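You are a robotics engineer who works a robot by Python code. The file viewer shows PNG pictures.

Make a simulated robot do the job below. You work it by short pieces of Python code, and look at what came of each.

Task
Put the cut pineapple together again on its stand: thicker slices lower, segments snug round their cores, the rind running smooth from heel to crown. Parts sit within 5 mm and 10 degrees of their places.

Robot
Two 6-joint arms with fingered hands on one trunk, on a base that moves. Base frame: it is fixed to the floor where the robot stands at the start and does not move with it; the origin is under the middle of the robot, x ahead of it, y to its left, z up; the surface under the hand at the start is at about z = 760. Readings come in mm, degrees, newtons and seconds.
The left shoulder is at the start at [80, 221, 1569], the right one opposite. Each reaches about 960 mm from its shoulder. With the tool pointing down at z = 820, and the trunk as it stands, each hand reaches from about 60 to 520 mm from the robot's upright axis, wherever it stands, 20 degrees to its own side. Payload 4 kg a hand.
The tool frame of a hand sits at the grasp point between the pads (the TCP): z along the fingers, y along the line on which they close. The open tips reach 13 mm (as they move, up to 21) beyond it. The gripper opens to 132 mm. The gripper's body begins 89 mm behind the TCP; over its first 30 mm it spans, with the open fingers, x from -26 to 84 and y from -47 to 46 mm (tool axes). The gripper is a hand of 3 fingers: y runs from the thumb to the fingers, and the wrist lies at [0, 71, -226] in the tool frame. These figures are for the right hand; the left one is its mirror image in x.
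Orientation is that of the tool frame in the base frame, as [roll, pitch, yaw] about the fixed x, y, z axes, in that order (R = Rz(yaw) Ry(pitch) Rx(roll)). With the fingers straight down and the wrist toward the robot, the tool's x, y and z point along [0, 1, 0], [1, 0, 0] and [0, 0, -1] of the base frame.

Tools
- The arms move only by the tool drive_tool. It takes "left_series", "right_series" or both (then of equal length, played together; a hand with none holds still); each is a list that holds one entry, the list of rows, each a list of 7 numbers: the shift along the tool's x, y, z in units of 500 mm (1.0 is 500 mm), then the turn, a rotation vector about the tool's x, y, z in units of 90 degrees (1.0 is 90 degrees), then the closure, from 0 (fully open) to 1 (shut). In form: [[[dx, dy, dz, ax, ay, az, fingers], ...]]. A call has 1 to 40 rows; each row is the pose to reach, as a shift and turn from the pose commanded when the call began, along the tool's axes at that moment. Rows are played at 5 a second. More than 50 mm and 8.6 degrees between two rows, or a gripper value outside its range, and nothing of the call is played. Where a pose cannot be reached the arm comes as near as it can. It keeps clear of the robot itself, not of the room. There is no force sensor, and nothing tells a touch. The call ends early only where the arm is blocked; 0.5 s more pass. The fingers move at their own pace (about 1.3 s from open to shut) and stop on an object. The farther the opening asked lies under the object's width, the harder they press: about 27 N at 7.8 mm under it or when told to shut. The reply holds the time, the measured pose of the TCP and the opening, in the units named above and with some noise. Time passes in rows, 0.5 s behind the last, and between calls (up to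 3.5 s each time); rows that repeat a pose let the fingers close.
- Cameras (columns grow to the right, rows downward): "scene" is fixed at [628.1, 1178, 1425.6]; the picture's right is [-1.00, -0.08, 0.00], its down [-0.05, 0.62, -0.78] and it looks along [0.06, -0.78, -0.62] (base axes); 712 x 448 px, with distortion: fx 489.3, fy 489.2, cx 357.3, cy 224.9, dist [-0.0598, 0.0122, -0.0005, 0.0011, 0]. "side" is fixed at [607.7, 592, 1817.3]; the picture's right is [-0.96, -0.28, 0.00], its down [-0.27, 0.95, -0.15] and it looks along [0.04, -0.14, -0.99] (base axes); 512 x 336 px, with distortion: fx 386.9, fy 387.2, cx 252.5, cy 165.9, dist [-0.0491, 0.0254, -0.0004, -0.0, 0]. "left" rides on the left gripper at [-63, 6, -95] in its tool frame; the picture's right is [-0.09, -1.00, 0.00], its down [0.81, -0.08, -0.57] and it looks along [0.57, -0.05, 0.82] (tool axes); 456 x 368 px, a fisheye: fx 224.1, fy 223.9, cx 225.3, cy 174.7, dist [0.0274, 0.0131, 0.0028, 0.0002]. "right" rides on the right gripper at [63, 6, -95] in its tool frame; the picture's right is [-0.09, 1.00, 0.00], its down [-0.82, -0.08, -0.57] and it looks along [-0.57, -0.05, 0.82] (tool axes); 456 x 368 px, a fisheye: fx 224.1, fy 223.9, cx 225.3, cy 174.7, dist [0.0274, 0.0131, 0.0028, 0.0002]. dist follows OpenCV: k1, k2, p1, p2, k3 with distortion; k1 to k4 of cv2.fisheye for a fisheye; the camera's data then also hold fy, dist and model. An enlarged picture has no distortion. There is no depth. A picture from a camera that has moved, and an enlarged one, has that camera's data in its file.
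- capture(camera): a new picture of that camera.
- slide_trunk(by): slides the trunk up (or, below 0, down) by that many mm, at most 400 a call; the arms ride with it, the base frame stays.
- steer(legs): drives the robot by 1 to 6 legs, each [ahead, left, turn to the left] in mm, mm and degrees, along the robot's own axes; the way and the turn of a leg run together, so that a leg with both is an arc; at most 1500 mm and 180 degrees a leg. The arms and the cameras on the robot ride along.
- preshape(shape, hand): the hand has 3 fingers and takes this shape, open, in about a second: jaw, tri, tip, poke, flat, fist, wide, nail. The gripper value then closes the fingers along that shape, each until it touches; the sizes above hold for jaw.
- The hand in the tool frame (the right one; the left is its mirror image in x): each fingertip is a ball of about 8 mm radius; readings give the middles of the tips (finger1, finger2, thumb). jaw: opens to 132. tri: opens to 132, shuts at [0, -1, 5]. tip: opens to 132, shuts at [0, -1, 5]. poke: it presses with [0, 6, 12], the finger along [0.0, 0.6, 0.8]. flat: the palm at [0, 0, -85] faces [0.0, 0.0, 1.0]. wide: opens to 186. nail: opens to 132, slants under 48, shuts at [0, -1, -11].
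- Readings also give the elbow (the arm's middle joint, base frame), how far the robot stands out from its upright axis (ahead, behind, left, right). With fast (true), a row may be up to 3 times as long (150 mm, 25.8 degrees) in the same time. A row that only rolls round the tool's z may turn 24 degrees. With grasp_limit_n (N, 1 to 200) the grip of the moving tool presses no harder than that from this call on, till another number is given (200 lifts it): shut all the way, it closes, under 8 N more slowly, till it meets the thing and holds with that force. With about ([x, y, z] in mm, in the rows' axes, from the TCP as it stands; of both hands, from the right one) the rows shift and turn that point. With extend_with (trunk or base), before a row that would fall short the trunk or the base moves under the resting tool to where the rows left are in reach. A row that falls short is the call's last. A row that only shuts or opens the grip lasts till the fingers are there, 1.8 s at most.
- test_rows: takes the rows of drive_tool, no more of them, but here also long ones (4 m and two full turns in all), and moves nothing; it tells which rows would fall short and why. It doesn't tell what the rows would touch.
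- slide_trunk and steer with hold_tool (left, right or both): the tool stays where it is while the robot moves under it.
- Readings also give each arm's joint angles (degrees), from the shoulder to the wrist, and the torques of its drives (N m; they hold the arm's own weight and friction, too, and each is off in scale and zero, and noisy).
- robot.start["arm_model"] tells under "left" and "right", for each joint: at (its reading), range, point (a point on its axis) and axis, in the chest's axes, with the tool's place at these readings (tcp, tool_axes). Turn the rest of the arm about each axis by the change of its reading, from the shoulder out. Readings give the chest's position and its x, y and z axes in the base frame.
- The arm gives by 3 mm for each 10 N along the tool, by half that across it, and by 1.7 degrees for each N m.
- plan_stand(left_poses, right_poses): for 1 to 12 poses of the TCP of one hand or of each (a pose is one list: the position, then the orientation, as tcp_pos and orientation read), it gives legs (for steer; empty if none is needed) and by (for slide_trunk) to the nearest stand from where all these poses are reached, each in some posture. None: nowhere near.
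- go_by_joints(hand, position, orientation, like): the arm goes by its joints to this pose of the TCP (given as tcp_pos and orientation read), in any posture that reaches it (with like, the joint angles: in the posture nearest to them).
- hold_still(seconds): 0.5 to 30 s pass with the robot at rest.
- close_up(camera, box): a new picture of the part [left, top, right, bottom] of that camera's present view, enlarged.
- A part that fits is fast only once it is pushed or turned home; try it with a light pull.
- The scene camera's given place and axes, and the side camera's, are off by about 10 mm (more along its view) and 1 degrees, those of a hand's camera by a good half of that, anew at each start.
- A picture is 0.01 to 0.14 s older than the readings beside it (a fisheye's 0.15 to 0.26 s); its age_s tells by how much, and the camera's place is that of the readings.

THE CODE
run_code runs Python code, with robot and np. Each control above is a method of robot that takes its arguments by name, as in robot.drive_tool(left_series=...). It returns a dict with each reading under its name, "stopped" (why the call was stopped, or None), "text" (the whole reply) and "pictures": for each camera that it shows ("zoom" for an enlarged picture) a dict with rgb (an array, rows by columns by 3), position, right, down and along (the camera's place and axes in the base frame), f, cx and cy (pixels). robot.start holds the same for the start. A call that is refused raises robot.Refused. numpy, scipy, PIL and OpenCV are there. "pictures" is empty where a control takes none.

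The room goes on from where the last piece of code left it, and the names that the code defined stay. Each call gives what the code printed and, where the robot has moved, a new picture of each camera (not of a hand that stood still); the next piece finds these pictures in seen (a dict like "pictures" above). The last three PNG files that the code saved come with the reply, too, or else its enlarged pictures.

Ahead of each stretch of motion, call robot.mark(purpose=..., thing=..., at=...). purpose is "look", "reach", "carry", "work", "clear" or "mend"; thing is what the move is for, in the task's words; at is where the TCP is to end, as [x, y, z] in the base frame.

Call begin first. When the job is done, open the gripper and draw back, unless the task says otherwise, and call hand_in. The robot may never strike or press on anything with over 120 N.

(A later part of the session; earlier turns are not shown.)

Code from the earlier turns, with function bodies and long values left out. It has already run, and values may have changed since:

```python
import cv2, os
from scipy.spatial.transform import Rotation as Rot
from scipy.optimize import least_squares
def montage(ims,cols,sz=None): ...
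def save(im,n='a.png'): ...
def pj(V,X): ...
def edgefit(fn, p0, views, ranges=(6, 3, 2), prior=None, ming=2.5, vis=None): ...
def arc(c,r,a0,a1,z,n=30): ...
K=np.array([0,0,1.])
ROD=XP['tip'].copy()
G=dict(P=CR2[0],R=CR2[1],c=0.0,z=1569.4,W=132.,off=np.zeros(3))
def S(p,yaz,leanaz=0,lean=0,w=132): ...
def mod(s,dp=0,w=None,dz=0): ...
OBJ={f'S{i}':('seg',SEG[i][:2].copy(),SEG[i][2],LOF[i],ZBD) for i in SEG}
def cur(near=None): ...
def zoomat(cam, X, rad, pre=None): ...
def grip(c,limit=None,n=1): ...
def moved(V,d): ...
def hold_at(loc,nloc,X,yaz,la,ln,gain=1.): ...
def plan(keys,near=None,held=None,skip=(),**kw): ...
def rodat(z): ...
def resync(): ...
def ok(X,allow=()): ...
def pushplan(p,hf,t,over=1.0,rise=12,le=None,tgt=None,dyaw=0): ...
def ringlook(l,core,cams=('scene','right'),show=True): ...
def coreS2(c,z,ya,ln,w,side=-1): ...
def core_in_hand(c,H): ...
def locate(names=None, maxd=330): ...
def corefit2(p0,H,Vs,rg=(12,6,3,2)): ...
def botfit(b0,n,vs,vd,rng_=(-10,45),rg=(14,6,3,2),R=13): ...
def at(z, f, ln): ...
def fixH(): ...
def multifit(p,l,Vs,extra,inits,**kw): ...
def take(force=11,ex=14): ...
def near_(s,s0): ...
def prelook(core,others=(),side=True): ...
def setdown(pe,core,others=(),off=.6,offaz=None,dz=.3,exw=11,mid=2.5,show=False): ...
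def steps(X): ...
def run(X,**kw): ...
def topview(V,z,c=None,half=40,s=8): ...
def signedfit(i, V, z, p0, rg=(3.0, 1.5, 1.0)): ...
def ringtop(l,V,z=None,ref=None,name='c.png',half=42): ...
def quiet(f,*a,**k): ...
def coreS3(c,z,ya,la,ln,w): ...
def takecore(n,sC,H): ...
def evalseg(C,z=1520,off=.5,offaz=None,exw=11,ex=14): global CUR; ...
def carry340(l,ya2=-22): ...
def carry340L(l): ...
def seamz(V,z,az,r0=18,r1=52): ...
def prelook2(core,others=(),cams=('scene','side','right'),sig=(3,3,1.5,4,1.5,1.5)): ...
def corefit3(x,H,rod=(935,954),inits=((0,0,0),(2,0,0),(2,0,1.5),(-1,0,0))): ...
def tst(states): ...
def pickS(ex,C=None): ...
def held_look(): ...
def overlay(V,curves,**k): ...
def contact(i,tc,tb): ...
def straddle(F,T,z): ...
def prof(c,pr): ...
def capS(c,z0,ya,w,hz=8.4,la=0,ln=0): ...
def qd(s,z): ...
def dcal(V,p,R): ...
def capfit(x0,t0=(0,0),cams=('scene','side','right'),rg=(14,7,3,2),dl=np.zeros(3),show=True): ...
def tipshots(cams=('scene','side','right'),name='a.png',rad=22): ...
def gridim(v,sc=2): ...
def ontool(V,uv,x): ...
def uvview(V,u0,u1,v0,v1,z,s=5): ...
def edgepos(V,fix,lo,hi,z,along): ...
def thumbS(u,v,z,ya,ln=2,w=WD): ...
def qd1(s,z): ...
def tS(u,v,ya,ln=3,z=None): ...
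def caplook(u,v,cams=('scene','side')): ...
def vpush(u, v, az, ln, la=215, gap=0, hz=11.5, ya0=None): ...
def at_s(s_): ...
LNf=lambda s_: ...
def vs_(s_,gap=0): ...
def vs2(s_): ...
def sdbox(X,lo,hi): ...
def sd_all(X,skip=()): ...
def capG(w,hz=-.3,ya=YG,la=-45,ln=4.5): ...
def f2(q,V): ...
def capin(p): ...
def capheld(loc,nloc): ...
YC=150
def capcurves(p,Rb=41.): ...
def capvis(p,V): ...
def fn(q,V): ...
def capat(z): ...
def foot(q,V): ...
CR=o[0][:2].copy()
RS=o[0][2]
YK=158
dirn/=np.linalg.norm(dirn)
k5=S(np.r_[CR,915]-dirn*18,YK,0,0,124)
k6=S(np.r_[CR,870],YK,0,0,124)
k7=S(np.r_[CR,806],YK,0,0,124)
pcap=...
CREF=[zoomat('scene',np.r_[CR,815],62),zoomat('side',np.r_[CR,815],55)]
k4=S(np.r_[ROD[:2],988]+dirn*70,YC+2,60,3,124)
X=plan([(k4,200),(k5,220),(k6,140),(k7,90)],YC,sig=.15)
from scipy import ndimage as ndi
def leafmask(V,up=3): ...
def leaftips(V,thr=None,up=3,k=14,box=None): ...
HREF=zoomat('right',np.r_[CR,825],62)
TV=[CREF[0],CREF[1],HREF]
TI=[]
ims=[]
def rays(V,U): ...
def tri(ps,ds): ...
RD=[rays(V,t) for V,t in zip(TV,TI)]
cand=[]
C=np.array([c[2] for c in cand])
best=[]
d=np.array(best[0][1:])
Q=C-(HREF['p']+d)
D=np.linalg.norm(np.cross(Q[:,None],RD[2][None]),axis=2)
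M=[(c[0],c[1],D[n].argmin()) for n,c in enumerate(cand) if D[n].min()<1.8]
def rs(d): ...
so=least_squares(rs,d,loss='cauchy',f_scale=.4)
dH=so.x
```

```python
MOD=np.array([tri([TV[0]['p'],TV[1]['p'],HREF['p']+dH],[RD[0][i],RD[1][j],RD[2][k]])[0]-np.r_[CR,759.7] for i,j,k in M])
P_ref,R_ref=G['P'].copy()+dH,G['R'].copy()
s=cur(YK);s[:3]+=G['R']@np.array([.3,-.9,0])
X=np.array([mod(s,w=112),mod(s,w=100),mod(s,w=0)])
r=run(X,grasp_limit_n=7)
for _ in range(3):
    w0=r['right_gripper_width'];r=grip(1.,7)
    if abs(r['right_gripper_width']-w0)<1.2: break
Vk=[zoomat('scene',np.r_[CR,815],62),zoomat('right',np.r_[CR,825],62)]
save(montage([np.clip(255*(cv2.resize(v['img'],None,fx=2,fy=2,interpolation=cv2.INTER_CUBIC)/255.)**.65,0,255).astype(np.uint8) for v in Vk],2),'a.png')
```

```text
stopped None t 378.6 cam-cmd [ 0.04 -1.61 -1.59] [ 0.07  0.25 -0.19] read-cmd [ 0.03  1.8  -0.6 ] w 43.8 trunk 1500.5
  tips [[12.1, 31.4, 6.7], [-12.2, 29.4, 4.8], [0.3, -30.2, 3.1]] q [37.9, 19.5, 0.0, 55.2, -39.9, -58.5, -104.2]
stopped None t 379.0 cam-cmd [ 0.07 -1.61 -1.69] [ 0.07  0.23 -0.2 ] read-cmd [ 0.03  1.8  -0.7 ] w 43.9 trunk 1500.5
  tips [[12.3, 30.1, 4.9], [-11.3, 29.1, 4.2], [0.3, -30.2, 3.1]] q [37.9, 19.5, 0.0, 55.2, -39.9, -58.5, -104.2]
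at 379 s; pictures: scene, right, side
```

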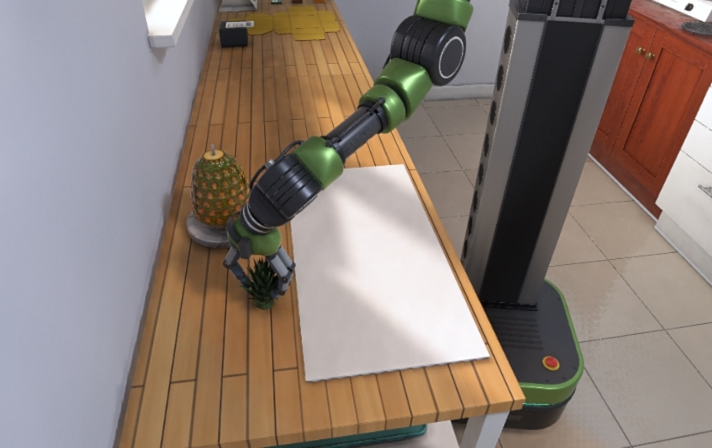

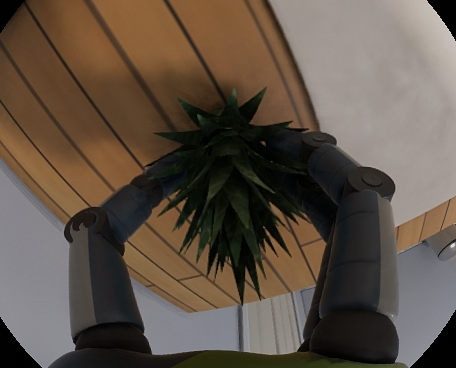

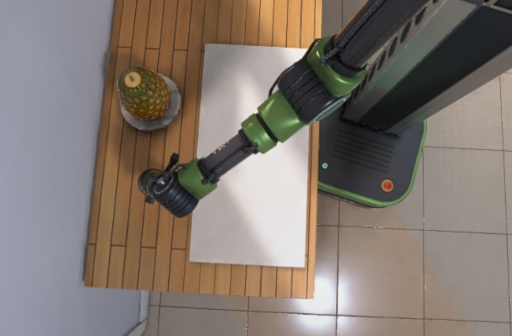

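View /workdir/runs/start0/a.png

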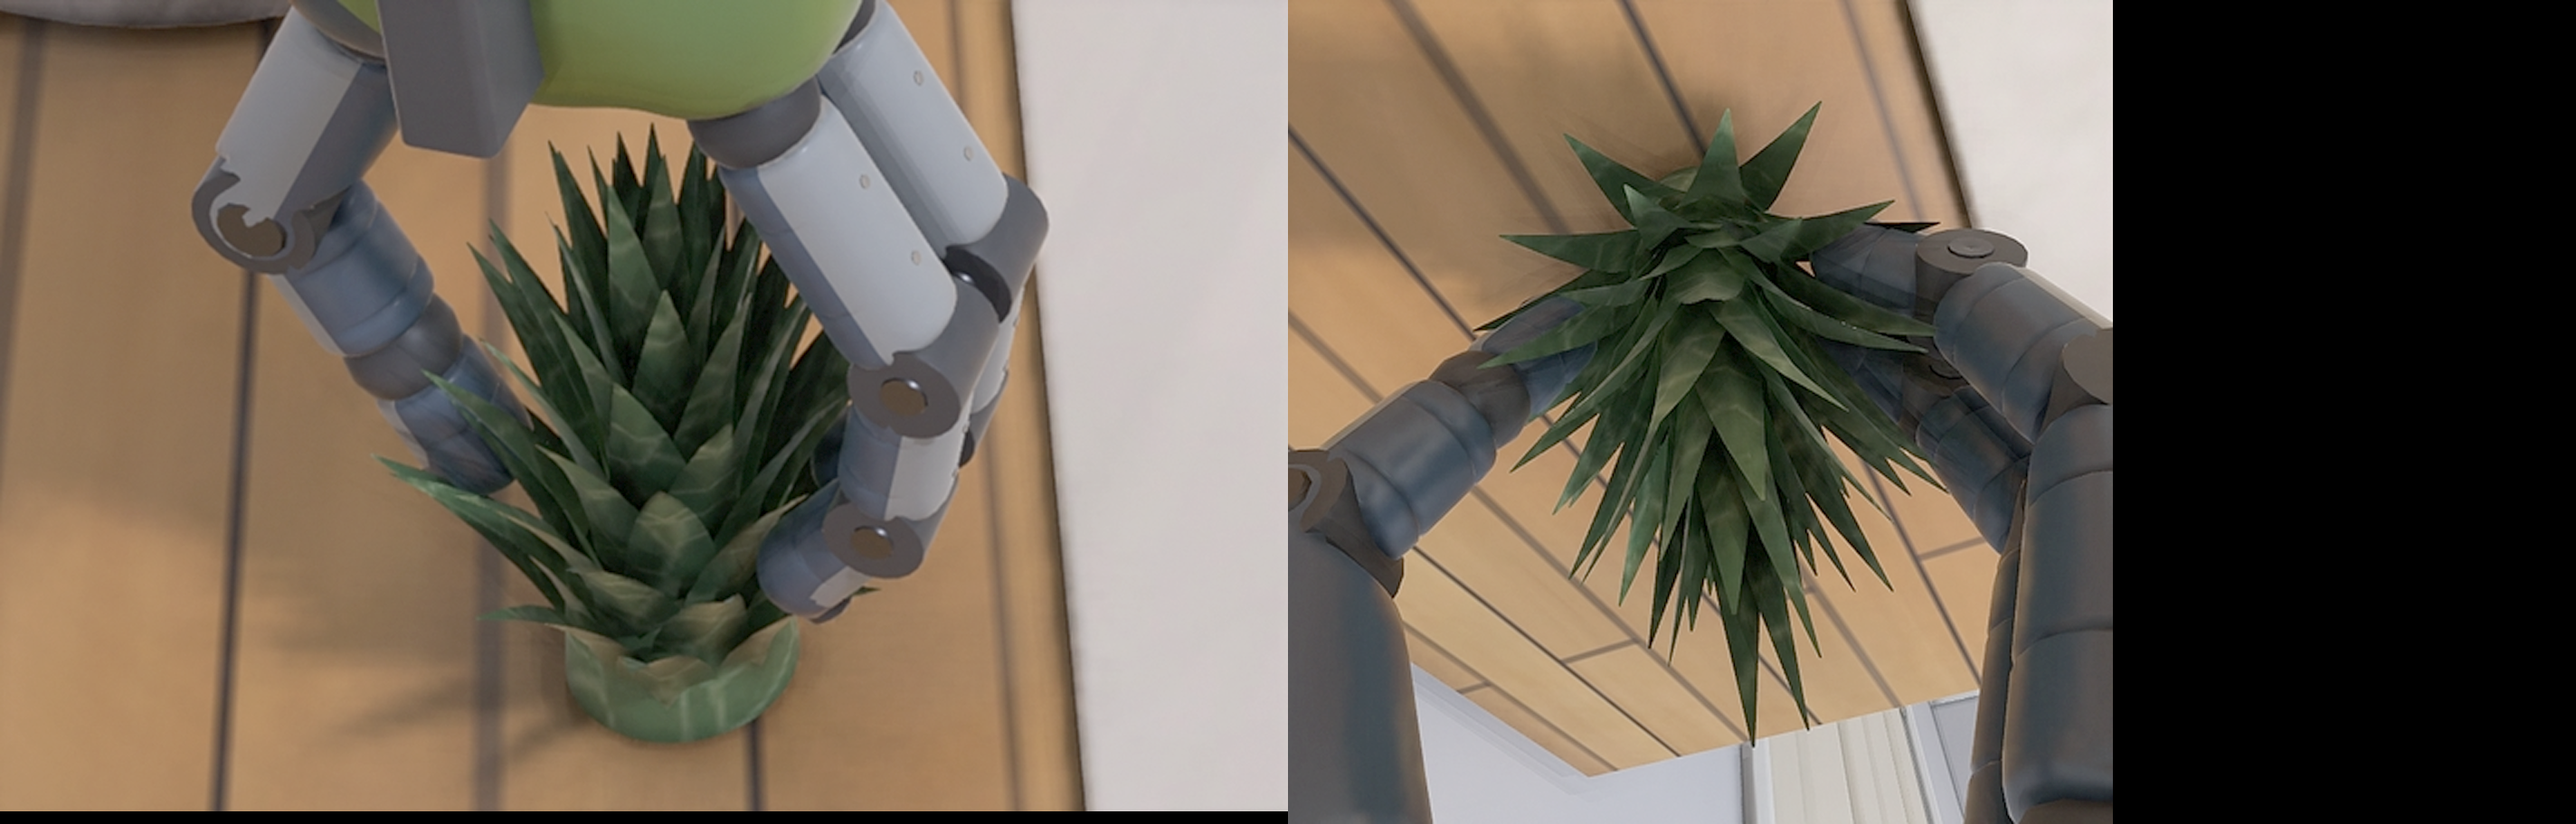

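```python
G['hold']=44
used0={m[0] for m in M};used2={m[2] for m in M}
for i,a in enumerate(RD[0]):
    if i in used0: continue
    o=[]
    for k,b in enumerate(RD[2]):
        if k in used2: continue
        x,e=tri([TV[0]['p'],HREF['p']+dH],[a,b]);rr=np.linalg.norm(x[:2]-CR)
        if e.sum()<1.6 and rr<48 and 770<x[2]<880: o.append((k,(x-np.r_[CR,759.7]).round(1).tolist(),round(rr,1),round(e.sum(),1)))
    print(i,o)
```

```text
0 [(2, [16.8, -39.3, 75.1], np.float64(42.7), np.float64(1.2)), (13, [3.9, -4.4, 107.1], np.float64(5.9), np.float64(1.5)), (14, [1.1, 4.2, 115.1], np.float64(4.3), np.float64(1.4))]
1 [(8, [13.3, -13.5, 95.1], np.float64(18.9), np.float64(1.3)), (10, [10.6, -5.1, 103.1], np.float64(11.7), np.float64(1.6)), (11, [9.3, -1.7, 106.1], np.float64(9.4), np.float64(1.2)), (12, [8.4, -1.0, 106.4], np.float64(8.5), np.float64(0.2))]
2 [(9, [16.9, -8.5, 100.6], np.float64(18.9), np.float64(0.1))]
4 [(7, [25.0, -2.3, 84.8], np.float64(25.1), np.float64(1.2)), (9, [23.8, 3.2, 90.9], np.float64(24.0), np.float64(1.0))]
6 [(2, [37.0, -27.0, 37.3], np.float64(45.8), np.float64(1.2)), (12, [18.6, 24.8, 90.3], np.float64(31.0), np.float64(1.1))]
9 [(7, [40.1, 20.8, 61.4], np.float64(45.1), np.float64(0.7))]
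10 []
17 []
18 [(21, [-24.1, -7.2, 96.9], np.float64(25.1), np.float64(0.6)), (22, [-25.0, -7.4, 96.9], np.float64(26.0), np.float64(1.2))]
19 []
20 [(19, [-12.5, -5.9, 105.4], np.float64(13.8), np.float64(1.6))]
21 [(17, [-8.9, -4.9, 109.2], np.float64(10.2), np.float64(0.3)), (18, [-8.9, -4.9, 109.1], np.float64(10.2), np.float64(0.3))]
22 [(1, [6.3, -47.1, 69.8], np.float64(47.5), np.float64(0.8)), (16, [-7.6, -3.3, 110.6], np.float64(8.3), np.float64(0.6))]
23 []
at 379 s; pictures: none, as the robot has not moved
```

```python
ex=[(1,12),(2,9),(4,7),(18,21),(21,17),(20,19),(0,14)]
MOD2=np.array([tri([TV[0]['p'],HREF['p']+dH],[RD[0][i],RD[2][k]])[0]-np.r_[CR,759.7] for i,k in ex])
# per-camera copies of the model, lying exactly on that camera's reference rays
def onray(p,d,x): return p+d*((x-p)@d)
B0=np.r_[CR,759.7];ALL=np.vstack([MOD,MOD2]);ij=[(m[0],m[2]) for m in M]+ex
MS=np.array([onray(TV[0]['p'],RD[0][i],x+B0)-B0 for (i,k),x in zip(ij,ALL)])
MH=np.array([onray(HREF['p']+dH,RD[2][k],x+B0)-B0 for (i,k),x in zip(ij,ALL)])
# further hand-camera tips with a guessed depth (good enough for small changes)
for k,zz in ((1,40),(2,45),(30,58),(5,68),(6,78),(10,101),(11,104),(13,107),(15,112),(16,108),(20,96),(22,88),(23,78)):
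    p_=HREF['p']+dH;d_=RD[2][k];MH=np.vstack([MH,p_+d_*((759.7+zz-p_[2])/d_[2])-B0])
print(np.linalg.norm(MH[:,:2],axis=1).round(0))
def leaftips2(V,up=3,k=14):
    im,g=leafmask(V,up);lum=im.sum(2)/3
    m=((g>-6)&(lum<120)&(im[...,1]>im[...,2]+1)&(im[...,1]>im[...,0]-3))|((lum<22)&(im[...,1]>im[...,2]))
    lab,n=ndi.label(m);sz=ndi.sum(m,lab,np.arange(1,n+1));m=ndi.binary_fill_holes(lab==1+sz.argmax())
    c=max(cv2.findContours(m.astype(np.uint8),cv2.RETR_EXTERNAL,cv2.CHAIN_APPROX_NONE)[0],key=len)[:,0].astype(float)
    a=np.roll(c,k,0)-c;b=np.roll(c,-k,0)-c;cs=(a*b).sum(1)/np.linalg.norm(a,axis=1)/np.maximum(np.linalg.norm(b,axis=1),1e-6)
    cr=a[:,0]*b[:,1]-a[:,1]*b[:,0]
    pk=(cs==ndi.maximum_filter1d(cs,k+1,mode='wrap'))&(cs>.2)&(cr>=0)
    return (c[pk]+.5)/up-.5
def cpose(p,Mx): return p[:3]+Mx@Rot.from_rotvec(p[3:6],degrees=True).as_matrix().T
def tipfit(V,Mx,p0,gates=(25,14,8,5,4),pw=(.05,.05)):
    T=leaftips2(V);p=np.array(p0,float)
    for g in gates:
        for _ in range(2):
            U=pj(V,cpose(p,Mx));D=np.linalg.norm(U[:,None]-T[None],axis=2);j=D.argmin(1);k=(D.min(1)<g)&(D.argmin(0)[j]==np.arange(len(U)))
            so=least_squares(lambda q:np.r_[(pj(V,cpose(q,Mx[k]))-T[j[k]]).ravel(),(q[:3]-p0[:3])*pw[0],(q[3:]-p0[3:])*pw[1]],p,loss='cauchy',f_scale=max(1,g/5));p=so.x
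    return p,int(k.sum()),float(np.median(np.abs(so.fun[:-6]))),T
def showfit(V,Mx,p,T,sc=2):
    im=np.clip(255*(cv2.resize(V['img'],None,fx=sc,fy=sc,interpolation=cv2.INTER_CUBIC)/255.)**.65,0,255).astype(np.uint8)
    for u in T: cv2.circle(im,tuple(((u+.5)*sc).astype(int)),2,(0,0,255),-1)
    for u in pj(V,cpose(p,Mx)): cv2.circle(im,tuple(((u+.5)*sc).astype(int)),6,(255,0,0),1)
    for u in pj(V,cpose(p,arc([0,0],RS,0,354,0,60))): cv2.circle(im,tuple(((u+.5)*sc).astype(int)),1,(255,0,0),-1)
    return im
Vh=moved(Vk[1],np.r_[dH,0,0,0]);ims=[]
for V,Mx in ((Vk[0],MS),(Vh,MH)):
    o=tipfit(V,Mx,np.r_[B0,-.5,-3,0]);print(V['cam'],o[0]-np.r_[B0,0,0,0],o[1:3]);ims.append(showfit(V,Mx,o[0],o[3]))
save(montage(ims,2),'a.png')
```

```text
[38. 32. 45. 41. 44. 42. 44. 38. 45. 41.  8. 19. 25. 25. 10. 14.  4. 44. 44. 44. 37. 32. 13. 12.  6.  8.  7. 21. 27. 32.]
scene [ 40.79 -94.62 -96.02   3.05  -6.6   -0.97] (5, 0.19238135423461244)
right [ 1.5   0.48  0.82 -0.16 -2.88 -0.38] (13, 0.7588719883572281)
at 379 s; pictures: none, as the robot has not moved
```

View /workdir/runs/start0/a.png

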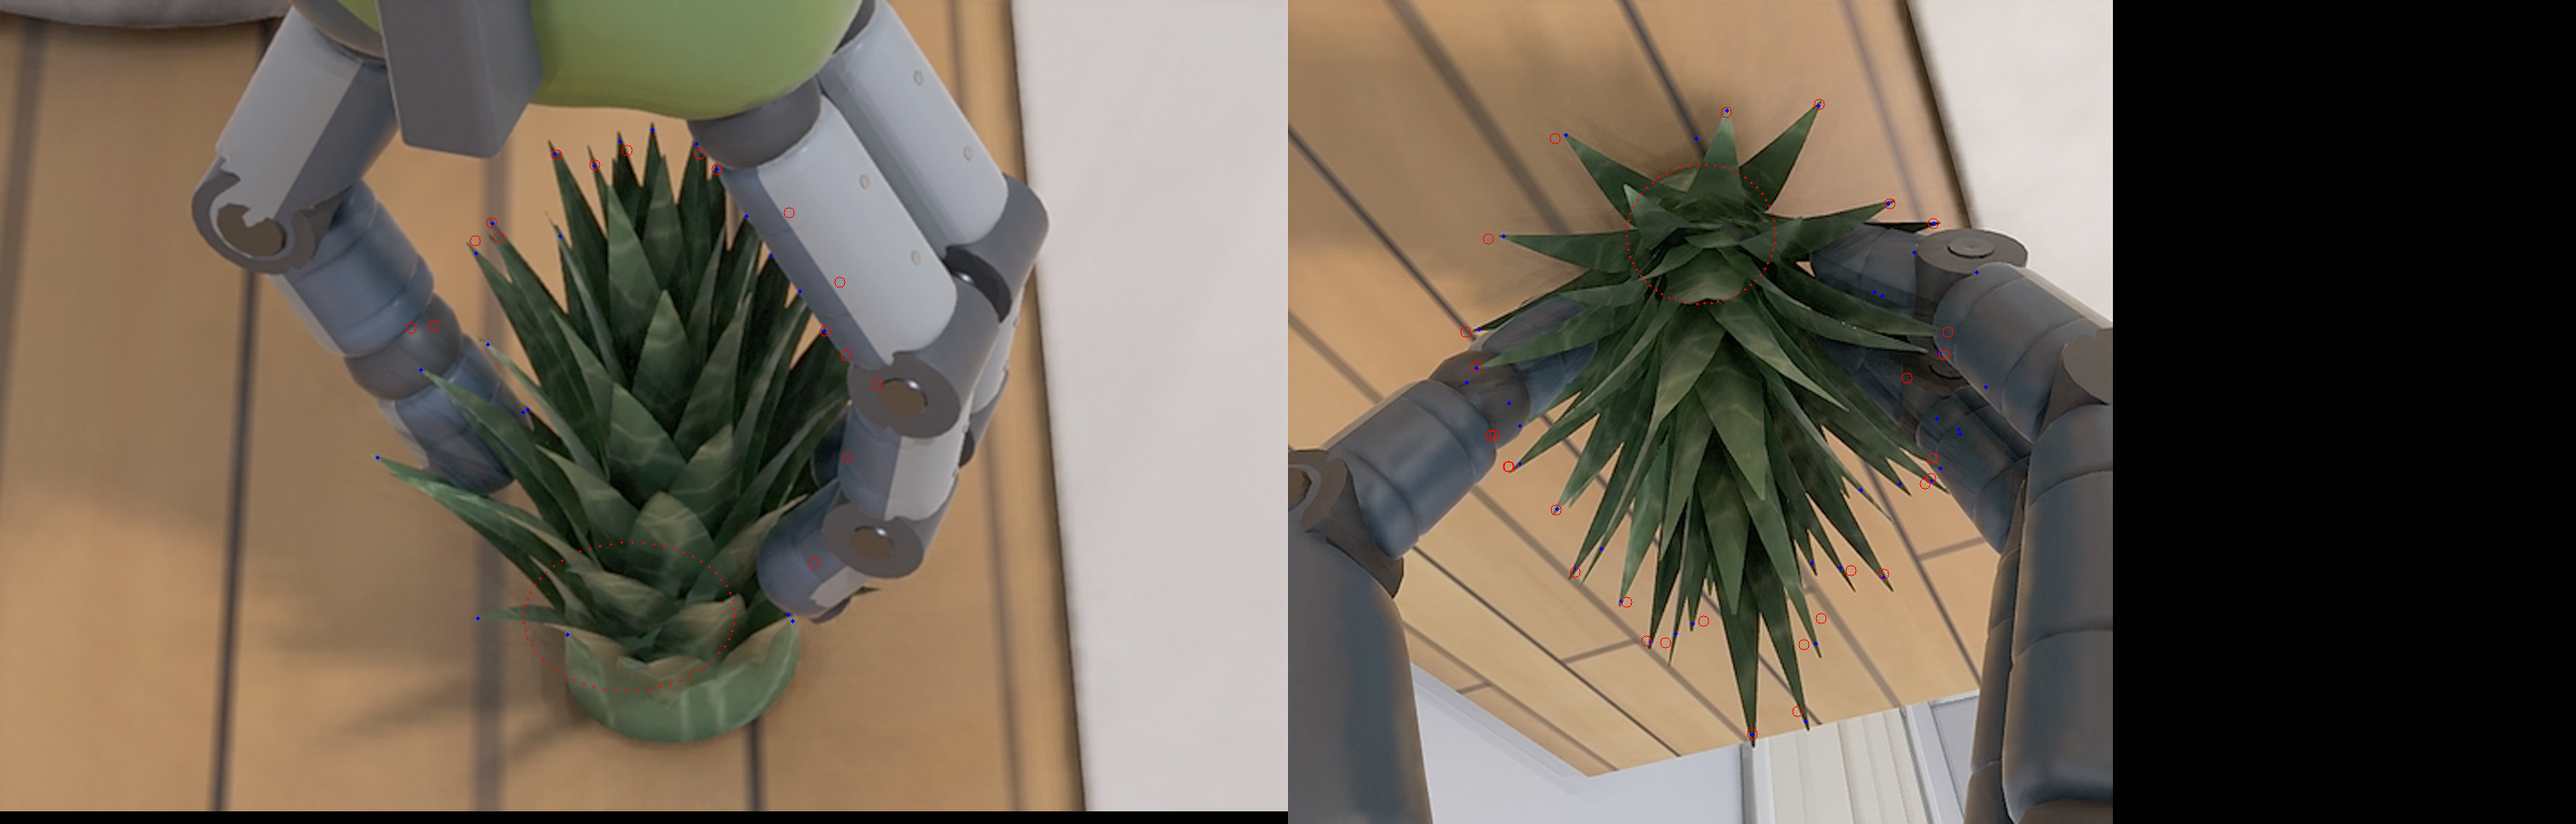

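```python
def crownpts(V,tipsU=None,tipsX=None):
    _,m=leaftips(V);m=cv2.resize(m.astype(np.uint8),V['img'].shape[1::-1],interpolation=cv2.INTER_AREA)
    g=gray(V['img']);F=cv2.goodFeaturesToTrack(g,300,.01,6,mask=cv2.dilate(m,np.ones((3,3),np.uint8)),blockSize=5)[:,0].astype(float)
    D=rays(V,F);X=[]
    for d in D:
        t=np.arange(-70,70,.5)+(B0+[0,0,60]-V['p'])@d;Q=V['p']+t[:,None]*d-B0;rr=np.linalg.norm(Q[:,:2],axis=1)
        Renv=np.interp(Q[:,2],[-1,0,18,30,45,65,85,105,113],[0,19,19,24,31,29,19,9,0]);e=rr-Renv+100*(Q[:,2]<0)+100*(Q[:,2]>116)
        i=np.where(e<0)[0];X.append(Q[i[0]] if len(i) else Q[e.argmin()])
    return np.array(X)
def gray(im): return np.clip(255*(cv2.GaussianBlur(im[...,1].astype(np.float32),(0,0),.7)/255.)**.6*1.3,0,255).astype(np.uint8)
def track(Vr,Xm,V,p0,rads=(14,5),hw=8,pw=(.03,.03),free=None):
    gr,gn=gray(Vr['img']).astype(np.float32),gray(V['img']).astype(np.float32);p=np.array(p0,float)
    for rad in rads:
        Rm=Rot.from_rotvec(p[3:],degrees=True).as_matrix();U=pj(V,cpose(p,Xm));obs=[]
        gx,gy=np.meshgrid(np.arange(-hw,hw+1),np.arange(-hw,hw+1));off=np.c_[gx.ravel(),gy.ravel()]
        for n,(x,u) in enumerate(zip(Xm,U)):
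            if not(hw+rad+1<u[0]<gn.shape[1]-hw-rad-2 and hw+rad+1<u[1]<gn.shape[0]-hw-rad-2): continue
            Xw=p[:3]+Rm@x;d=rays(V,u+off);nr=(Xw-V['p']);nr=nr/np.linalg.norm(nr)
            if V['cam']=='scene': nr[2]*=.3
            Q=V['p']+d*(((Xw-V['p'])@nr)/(d@nr))[:,None];ur=pj(Vr,(Q-p[:3])@Rm+B0)
            T=cv2.remap(gr,ur[:,0].reshape(gx.shape).astype(np.float32),ur[:,1].reshape(gx.shape).astype(np.float32),cv2.INTER_LINEAR)
            W=cv2.getRectSubPix(gn,(2*(hw+rad)+1,)*2,tuple(map(float,u)));Cc=cv2.matchTemplate(W,T,cv2.TM_CCOEFF_NORMED);j,i=np.unravel_index(Cc.argmax(),Cc.shape)
            if Cc.max()<.8 or min(i,j)==0 or max(i,j)==2*rad: continue
            sx=(Cc[j,i-1]-Cc[j,i+1])/(2*(Cc[j,i-1]-2*Cc[j,i]+Cc[j,i+1])-1e-9);sy=(Cc[j-1,i]-Cc[j+1,i])/(2*(Cc[j-1,i]-2*Cc[j,i]+Cc[j+1,i])-1e-9)
            obs.append((n,u+[i-rad+sx,j-rad+sy]))
        k=[o[0] for o in obs];Uo=np.array([o[1] for o in obs])
        for fs in (3,.7):
            so=least_squares(lambda q:np.r_[(pj(V,cpose(q,Xm[k]))-Uo).ravel(),(q[:3]-p0[:3])*pw[0],(q[3:]-p0[3:])*pw[1]],p,loss='cauchy',f_scale=fs);p=so.x
    return p,len(k),float(np.median(np.abs(so.fun[:-6]))),(Xm[k],Uo)
HR=moved(HREF,np.r_[dH,0,0,0]);XS=crownpts(CREF[0]);XH=crownpts(HR);print(len(XS),len(XH))
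p0=np.r_[B0,0,-2.5,0]
oS=track(CREF[0],XS,Vk[0],p0,pw=(.5,.05));print('scene',oS[0]-np.r_[B0,0,0,0],oS[1:3])
oH=track(HR,XH,Vh,p0);print('hand',oH[0]-np.r_[B0,0,0,0],oH[1:3])
def joint(obs,Vs_,p0):
    so=least_squares(lambda q:np.concatenate([(pj(V,cpose(np.r_[q[:3]-(q[6:9] if V['cam']=='right' else 0),q[3:6]],o[0]))-o[1]).ravel() for o,V in zip(obs,Vs_)]+[q[6:9]*1.]),np.r_[p0,0,0,0],loss='cauchy',f_scale=.7)
    return so.x,np.median(np.abs(so.fun))
pj_,e=joint([oS[3],oH[3]],[Vk[0],Vh],oH[0]);print('joint',pj_-np.r_[B0,np.zeros(6)],e)
save(montage([showfit(V,o[3][0],o[0],o[3][1]) for V,o in ((Vk[0],oS),(Vh,oH))],2),'a.png')
```

```text
300 300
scene [  3.48  -9.5  -11.3    1.33  -1.99  -1.19] (176, 0.8542041671333038)
hand [ 3.62 -1.04  1.14 -1.   -3.76 -0.54] (125, 1.2740998147360045)
joint [ 1.98 -3.42 -3.84  0.6  -2.38 -0.11  0.24 -4.11 -5.87] 1.0815204166292745
at 379 s; pictures: none, as the robot has not moved
```

View /workdir/runs/start0/a.png

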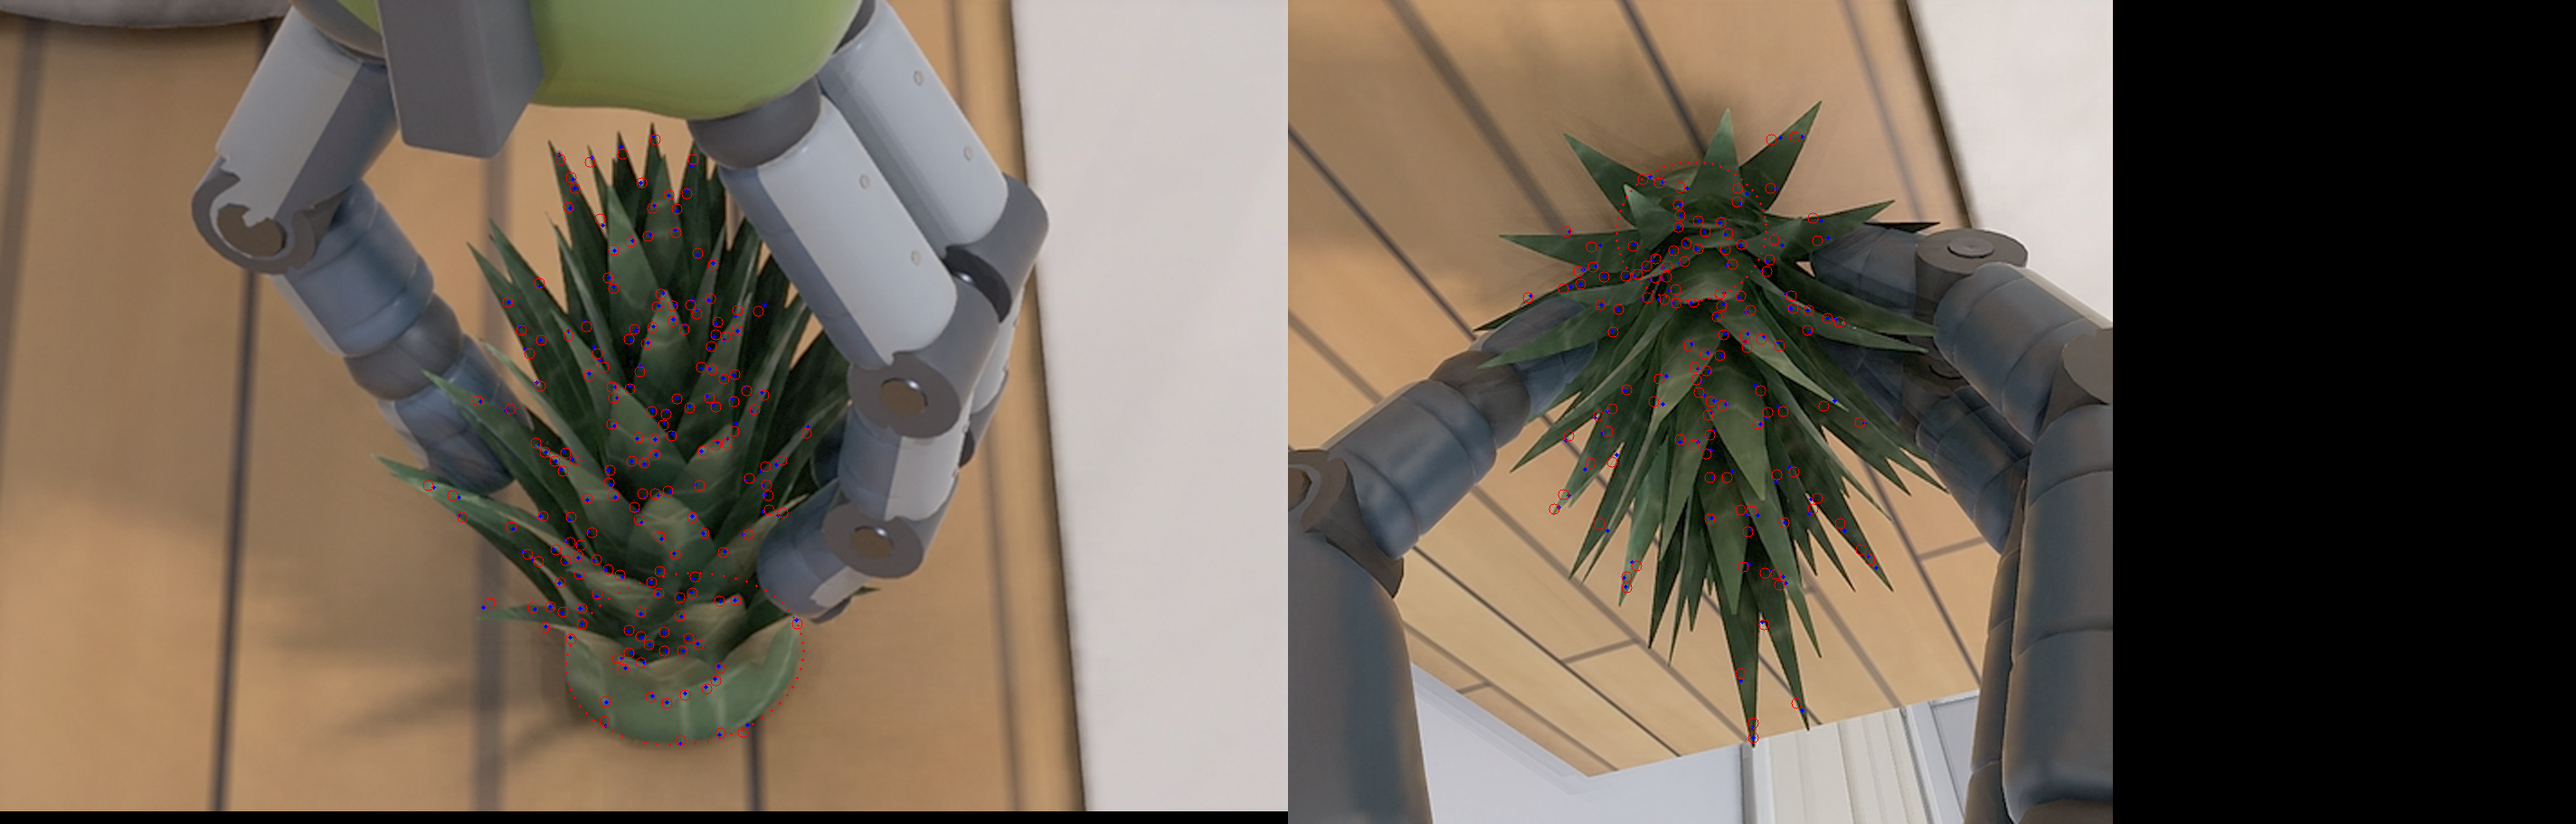

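```python
ims=[]
for V,Vr,o in ((Vk[0],CREF[0],oS),(Vh,HR,oH)):
    sc=2.4;im=np.clip(255*(cv2.resize(V['img'],None,fx=sc,fy=sc,interpolation=cv2.INTER_CUBIC)/255.)**.55,0,255).astype(np.uint8)
    U0=pj(V,o[3][0]+B0)
    for a,b in zip(U0,o[3][1]):
        cv2.arrowedLine(im,tuple(((a+.5)*sc).astype(int)),tuple(((a+2*(b-a)+.5)*sc).astype(int)),(255,0,0),1,cv2.LINE_AA,tipLength=.2)
    for u in pj(V,arc(CR,RS,0,354,759.7,60)): cv2.circle(im,tuple(((u+.5)*sc).astype(int)),1,(0,0,255),-1)
    ims.append(im[:,300:1400] if V['cam']=='scene' else im)
save(montage(ims,2),'a.png')
```

```text
at 379 s; pictures: none, as the robot has not moved
```

View /workdir/runs/start0/a.png

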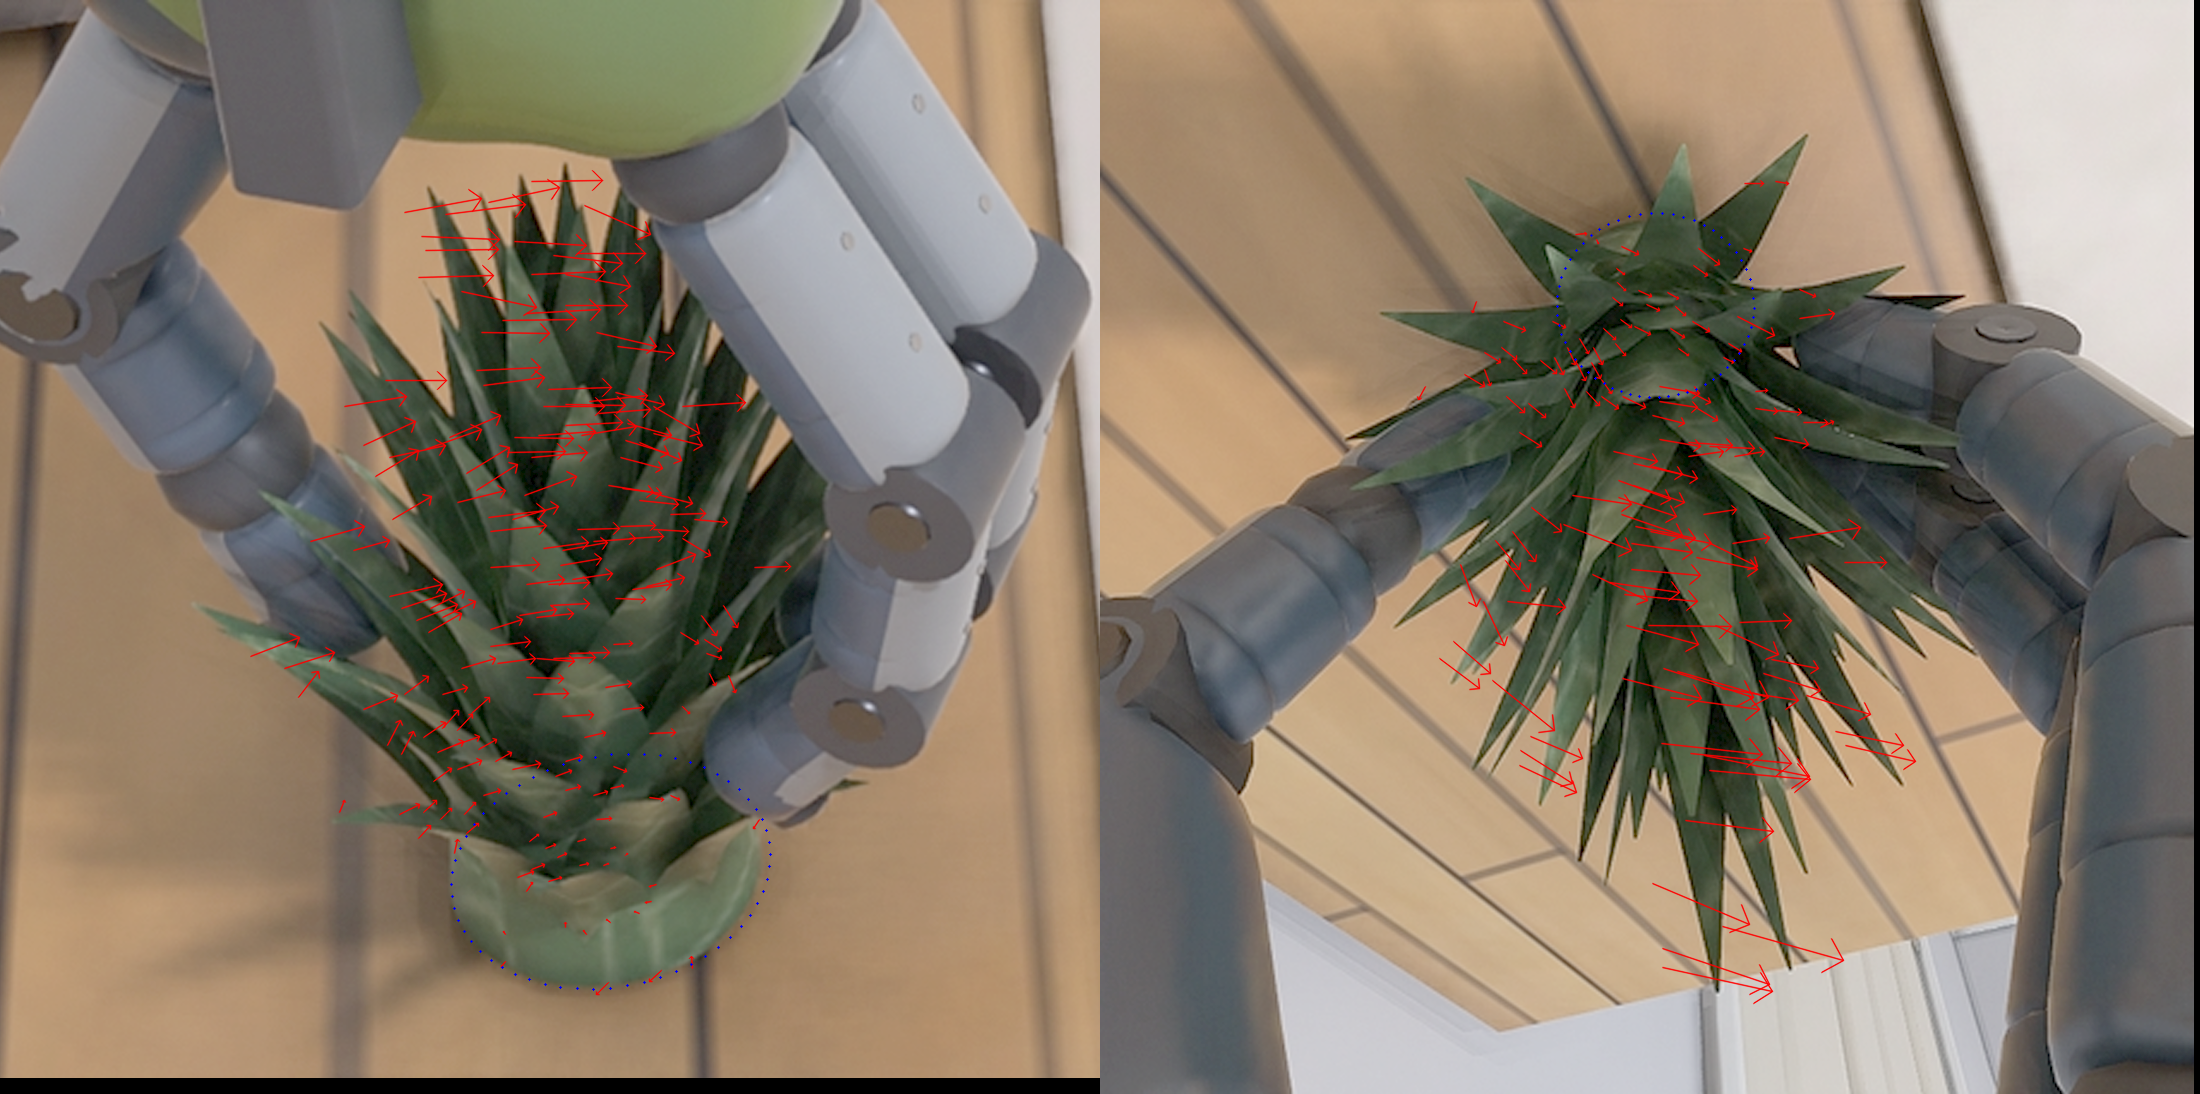

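```python
HG=zoomat('right',np.r_[CR,825],62);PG,RG=G['P'].copy(),G['R'].copy();HG0=robot.capture(camera='right')['pictures']['right']['rgb'].copy()
s=mod(cur(YK),dz=18,w=0)
X=plan([(s,35)],YK,skip=('crown','crown1','crown2'));X[:,6]=0
if ok(X):
    robot.mark(purpose='carry',thing='crown of the pineapple',at=[float(ROD[0]),float(ROD[1]),985.])
    r=run(X,grasp_limit_n=7)
    Vk=[zoomat('scene',np.r_[CR,833],62),zoomat('right',np.r_[CR,843],62)];Vh=moved(Vk[1],np.r_[dH,0,0,0])
    p0=np.r_[B0+[1,0,18.8],0,-2.7,0]
    oS=track(CREF[0],XS,Vk[0],p0,pw=(3,.05));print('scene',oS[0]-np.r_[B0,0,0,0],oS[1:3])
    oH=track(HR,XH,Vh,p0);print('hand',oH[0]-np.r_[B0,0,0,0],oH[1:3])
    save(montage([showfit(V,o[3][0],o[0],o[3][1],1.5) for V,o in ((Vk[0],oS),(Vh,oH))],2),'a.png')
```

```text
rows 6
 near: {}
 q [  37.   18.   55.  -41.  -62. -106.  659.] [  37.   19.   60.  -39.  -59. -103.  672.] unreach 0
stopped None t 380.4 cam-cmd [ 0.85 -1.39  0.22] [ 0.09  0.29 -0.27] read-cmd [-0.17  0.4  -0.1 ] w 43.9 trunk 1500.5
  tips [[12.2, 28.6, 4.9], [-11.3, 29.1, 4.2], [0.3, -30.2, 3.1]] q [38.0, 18.1, 0.0, 60.6, -38.4, -61.5, -107.2]
scene [ 3.73 -8.55 10.03  1.08 -2.12 -0.92] (171, 0.7991693154366715)
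hand [ 4.03 -0.76 19.61 -0.63 -3.96 -0.91] (117, 1.0518057869217472)
at 380 s; pictures: scene, right, side
```

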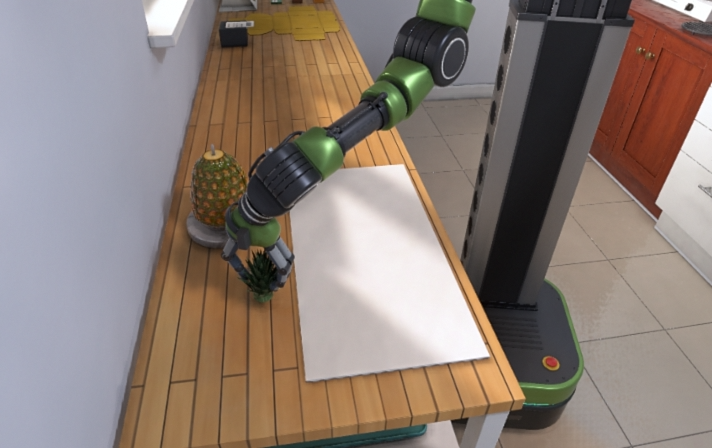

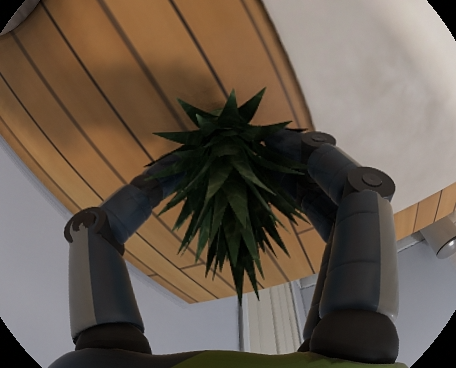

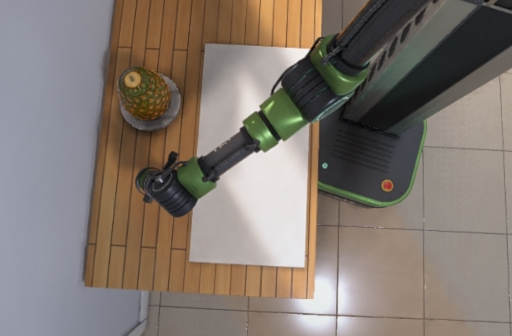

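```python
def footfit(x0,n,rg=(9,5,3,2),show=True,rad=30):
    v=zoomat('scene',x0+8*K,rad);v2=dict(v);v2['img']=np.clip(255*(v['img']/255.)**.6,0,255).astype(np.uint8);v2.pop('sm',None)
    az=np.degrees(np.arctan2(*(v['p'][:2]-x0[:2])[::-1]));an=np.radians(az+np.linspace(-88,88,45))
    def f(q,V):
        d=q[2]*np.c_[np.cos(an),np.sin(an)];return [np.c_[q[:2]+d,x0[2]-d@n[:2]/n[2]]]
    o=edgefit(f,[*x0[:2],RS],[v2],ranges=rg,ming=1.2)
    if show: save(cv2.resize(overlay(v2,f(o[0],v2),box=(0,0,999,999)),None,fx=2,fy=2,interpolation=cv2.INTER_CUBIC),'b.png')
    return o,v2
nW=np.array([-.049,-.003,1]);nW/=np.linalg.norm(nW)
o,v2=footfit(B0+[.5,0,18.9],nW);print(o,o[0][:2]-CR)
FT=np.r_[o[0][:2],759.7+18.9];print('foot in tool',(FT-G['P']-dH)@G['R'],nW@G['R'])
```

```text
(array([832.31, 567.72,  18.26]), np.float64(0.26378490402767607), 48) [ 1.38 -0.31]
foot in tool [ 0.21 -0.03 44.43] [ 0.01  0.05 -1.  ]
at 380 s; pictures: b.png
```

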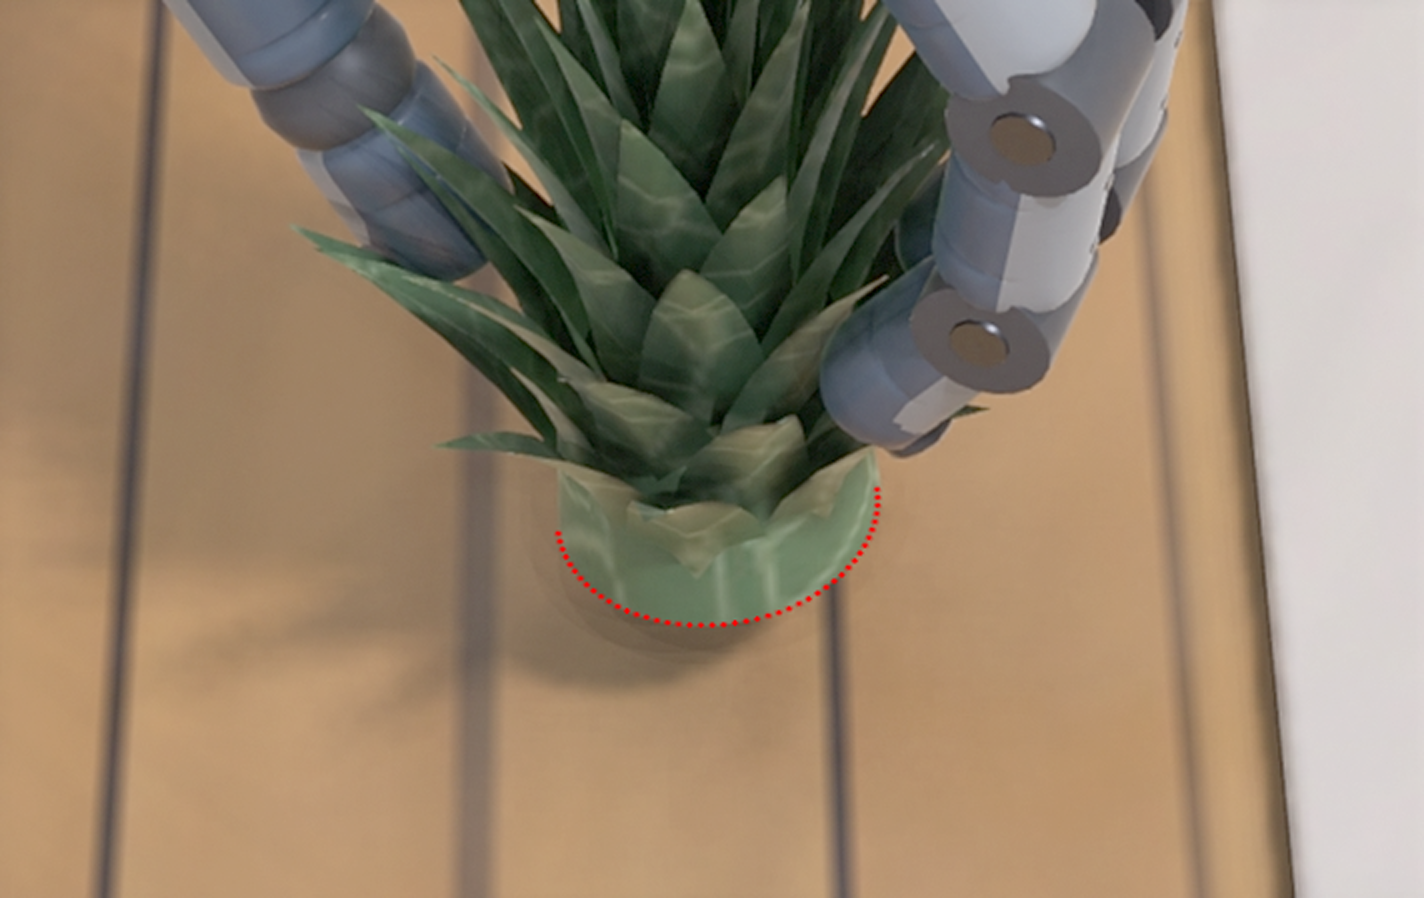

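```python
loc=np.array([.2,-.05,44.4]);nloc=nW@G['R']
def crownheld(loc,nloc):
    e1=np.cross(nloc,[0,1,0]);e1/=np.linalg.norm(e1);e2=np.cross(nloc,e1);an=np.radians(np.arange(0,360,20))[:,None]
    return np.vstack([loc+h*nloc+R_*(np.cos(an)*e1+np.sin(an)*e2) for R_,h in((19,0),(9,0),(33,15),(44,45))])
HK=crownheld(loc,nloc)
for n in ('crown','crown1','crown2'): OBJ.pop(n,None)
tgt=hold_at(loc,nloc,np.r_[rodat(961)[:2]+[-.6,-.2],968.5],YK,0,0);print(tgt)
s0=cur(YK);s0[6]=0
a=s0+.12*(tgt-s0);a[2]=900
b=s0+.5*(tgt-s0);b[2]=1000
c_=mod(tgt,dp=dirn*45,dz=13)
X=plan([(a,170),(b,200),(c_,170),(mod(tgt,dz=9),90),(tgt,40)],YK,held=HK,sig=.2)
if ok(X):
    robot.mark(purpose='carry',thing='crown of the pineapple',at=[float(x) for x in tgt[:3]])
    r=run(X,grasp_limit_n=7)
    x0=G['P']+G['R']@loc
    Vk=[zoomat('scene',x0+20*K,70),zoomat('side',x0,70),zoomat('right',x0+55*K,62)]
    save(montage([np.clip(255*(cv2.resize(overlay(v,[arc(x0[:2],RS,0,350,x0[2],36)],box=(0,0,999,999)),None,fx=1.5,fy=1.5,interpolation=cv2.INTER_CUBIC)/255.)**.65,0,255).astype(np.uint8) for v in Vk],3),'a.png')
```

```text
[ 967.41  343.96 1012.85  158.      2.77   -0.47    0.  ]
rows 17
 near: {'rod*': (9.2, 'held', 0.99)}
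 q [  37.   13.   60.  -39.  -81. -155.  529.] [  70.   18.   98.  -17.  -62. -106.  659.] unreach 0
stopped None t 383.9 cam-cmd [ 0.61 -1.67 -0.75] [-0.25  0.12 -0.16] read-cmd [-0.91  0.44  0.15] w 43.9 trunk 1500.5
  tips [[12.2, 28.6, 4.9], [-11.3, 29.1, 4.2], [0.3, -30.2, 3.1]] q [70.1, 16.8, 0.0, 94.7, -16.8, -78.0, -154.8]
at 384 s; pictures: scene, right, side
```

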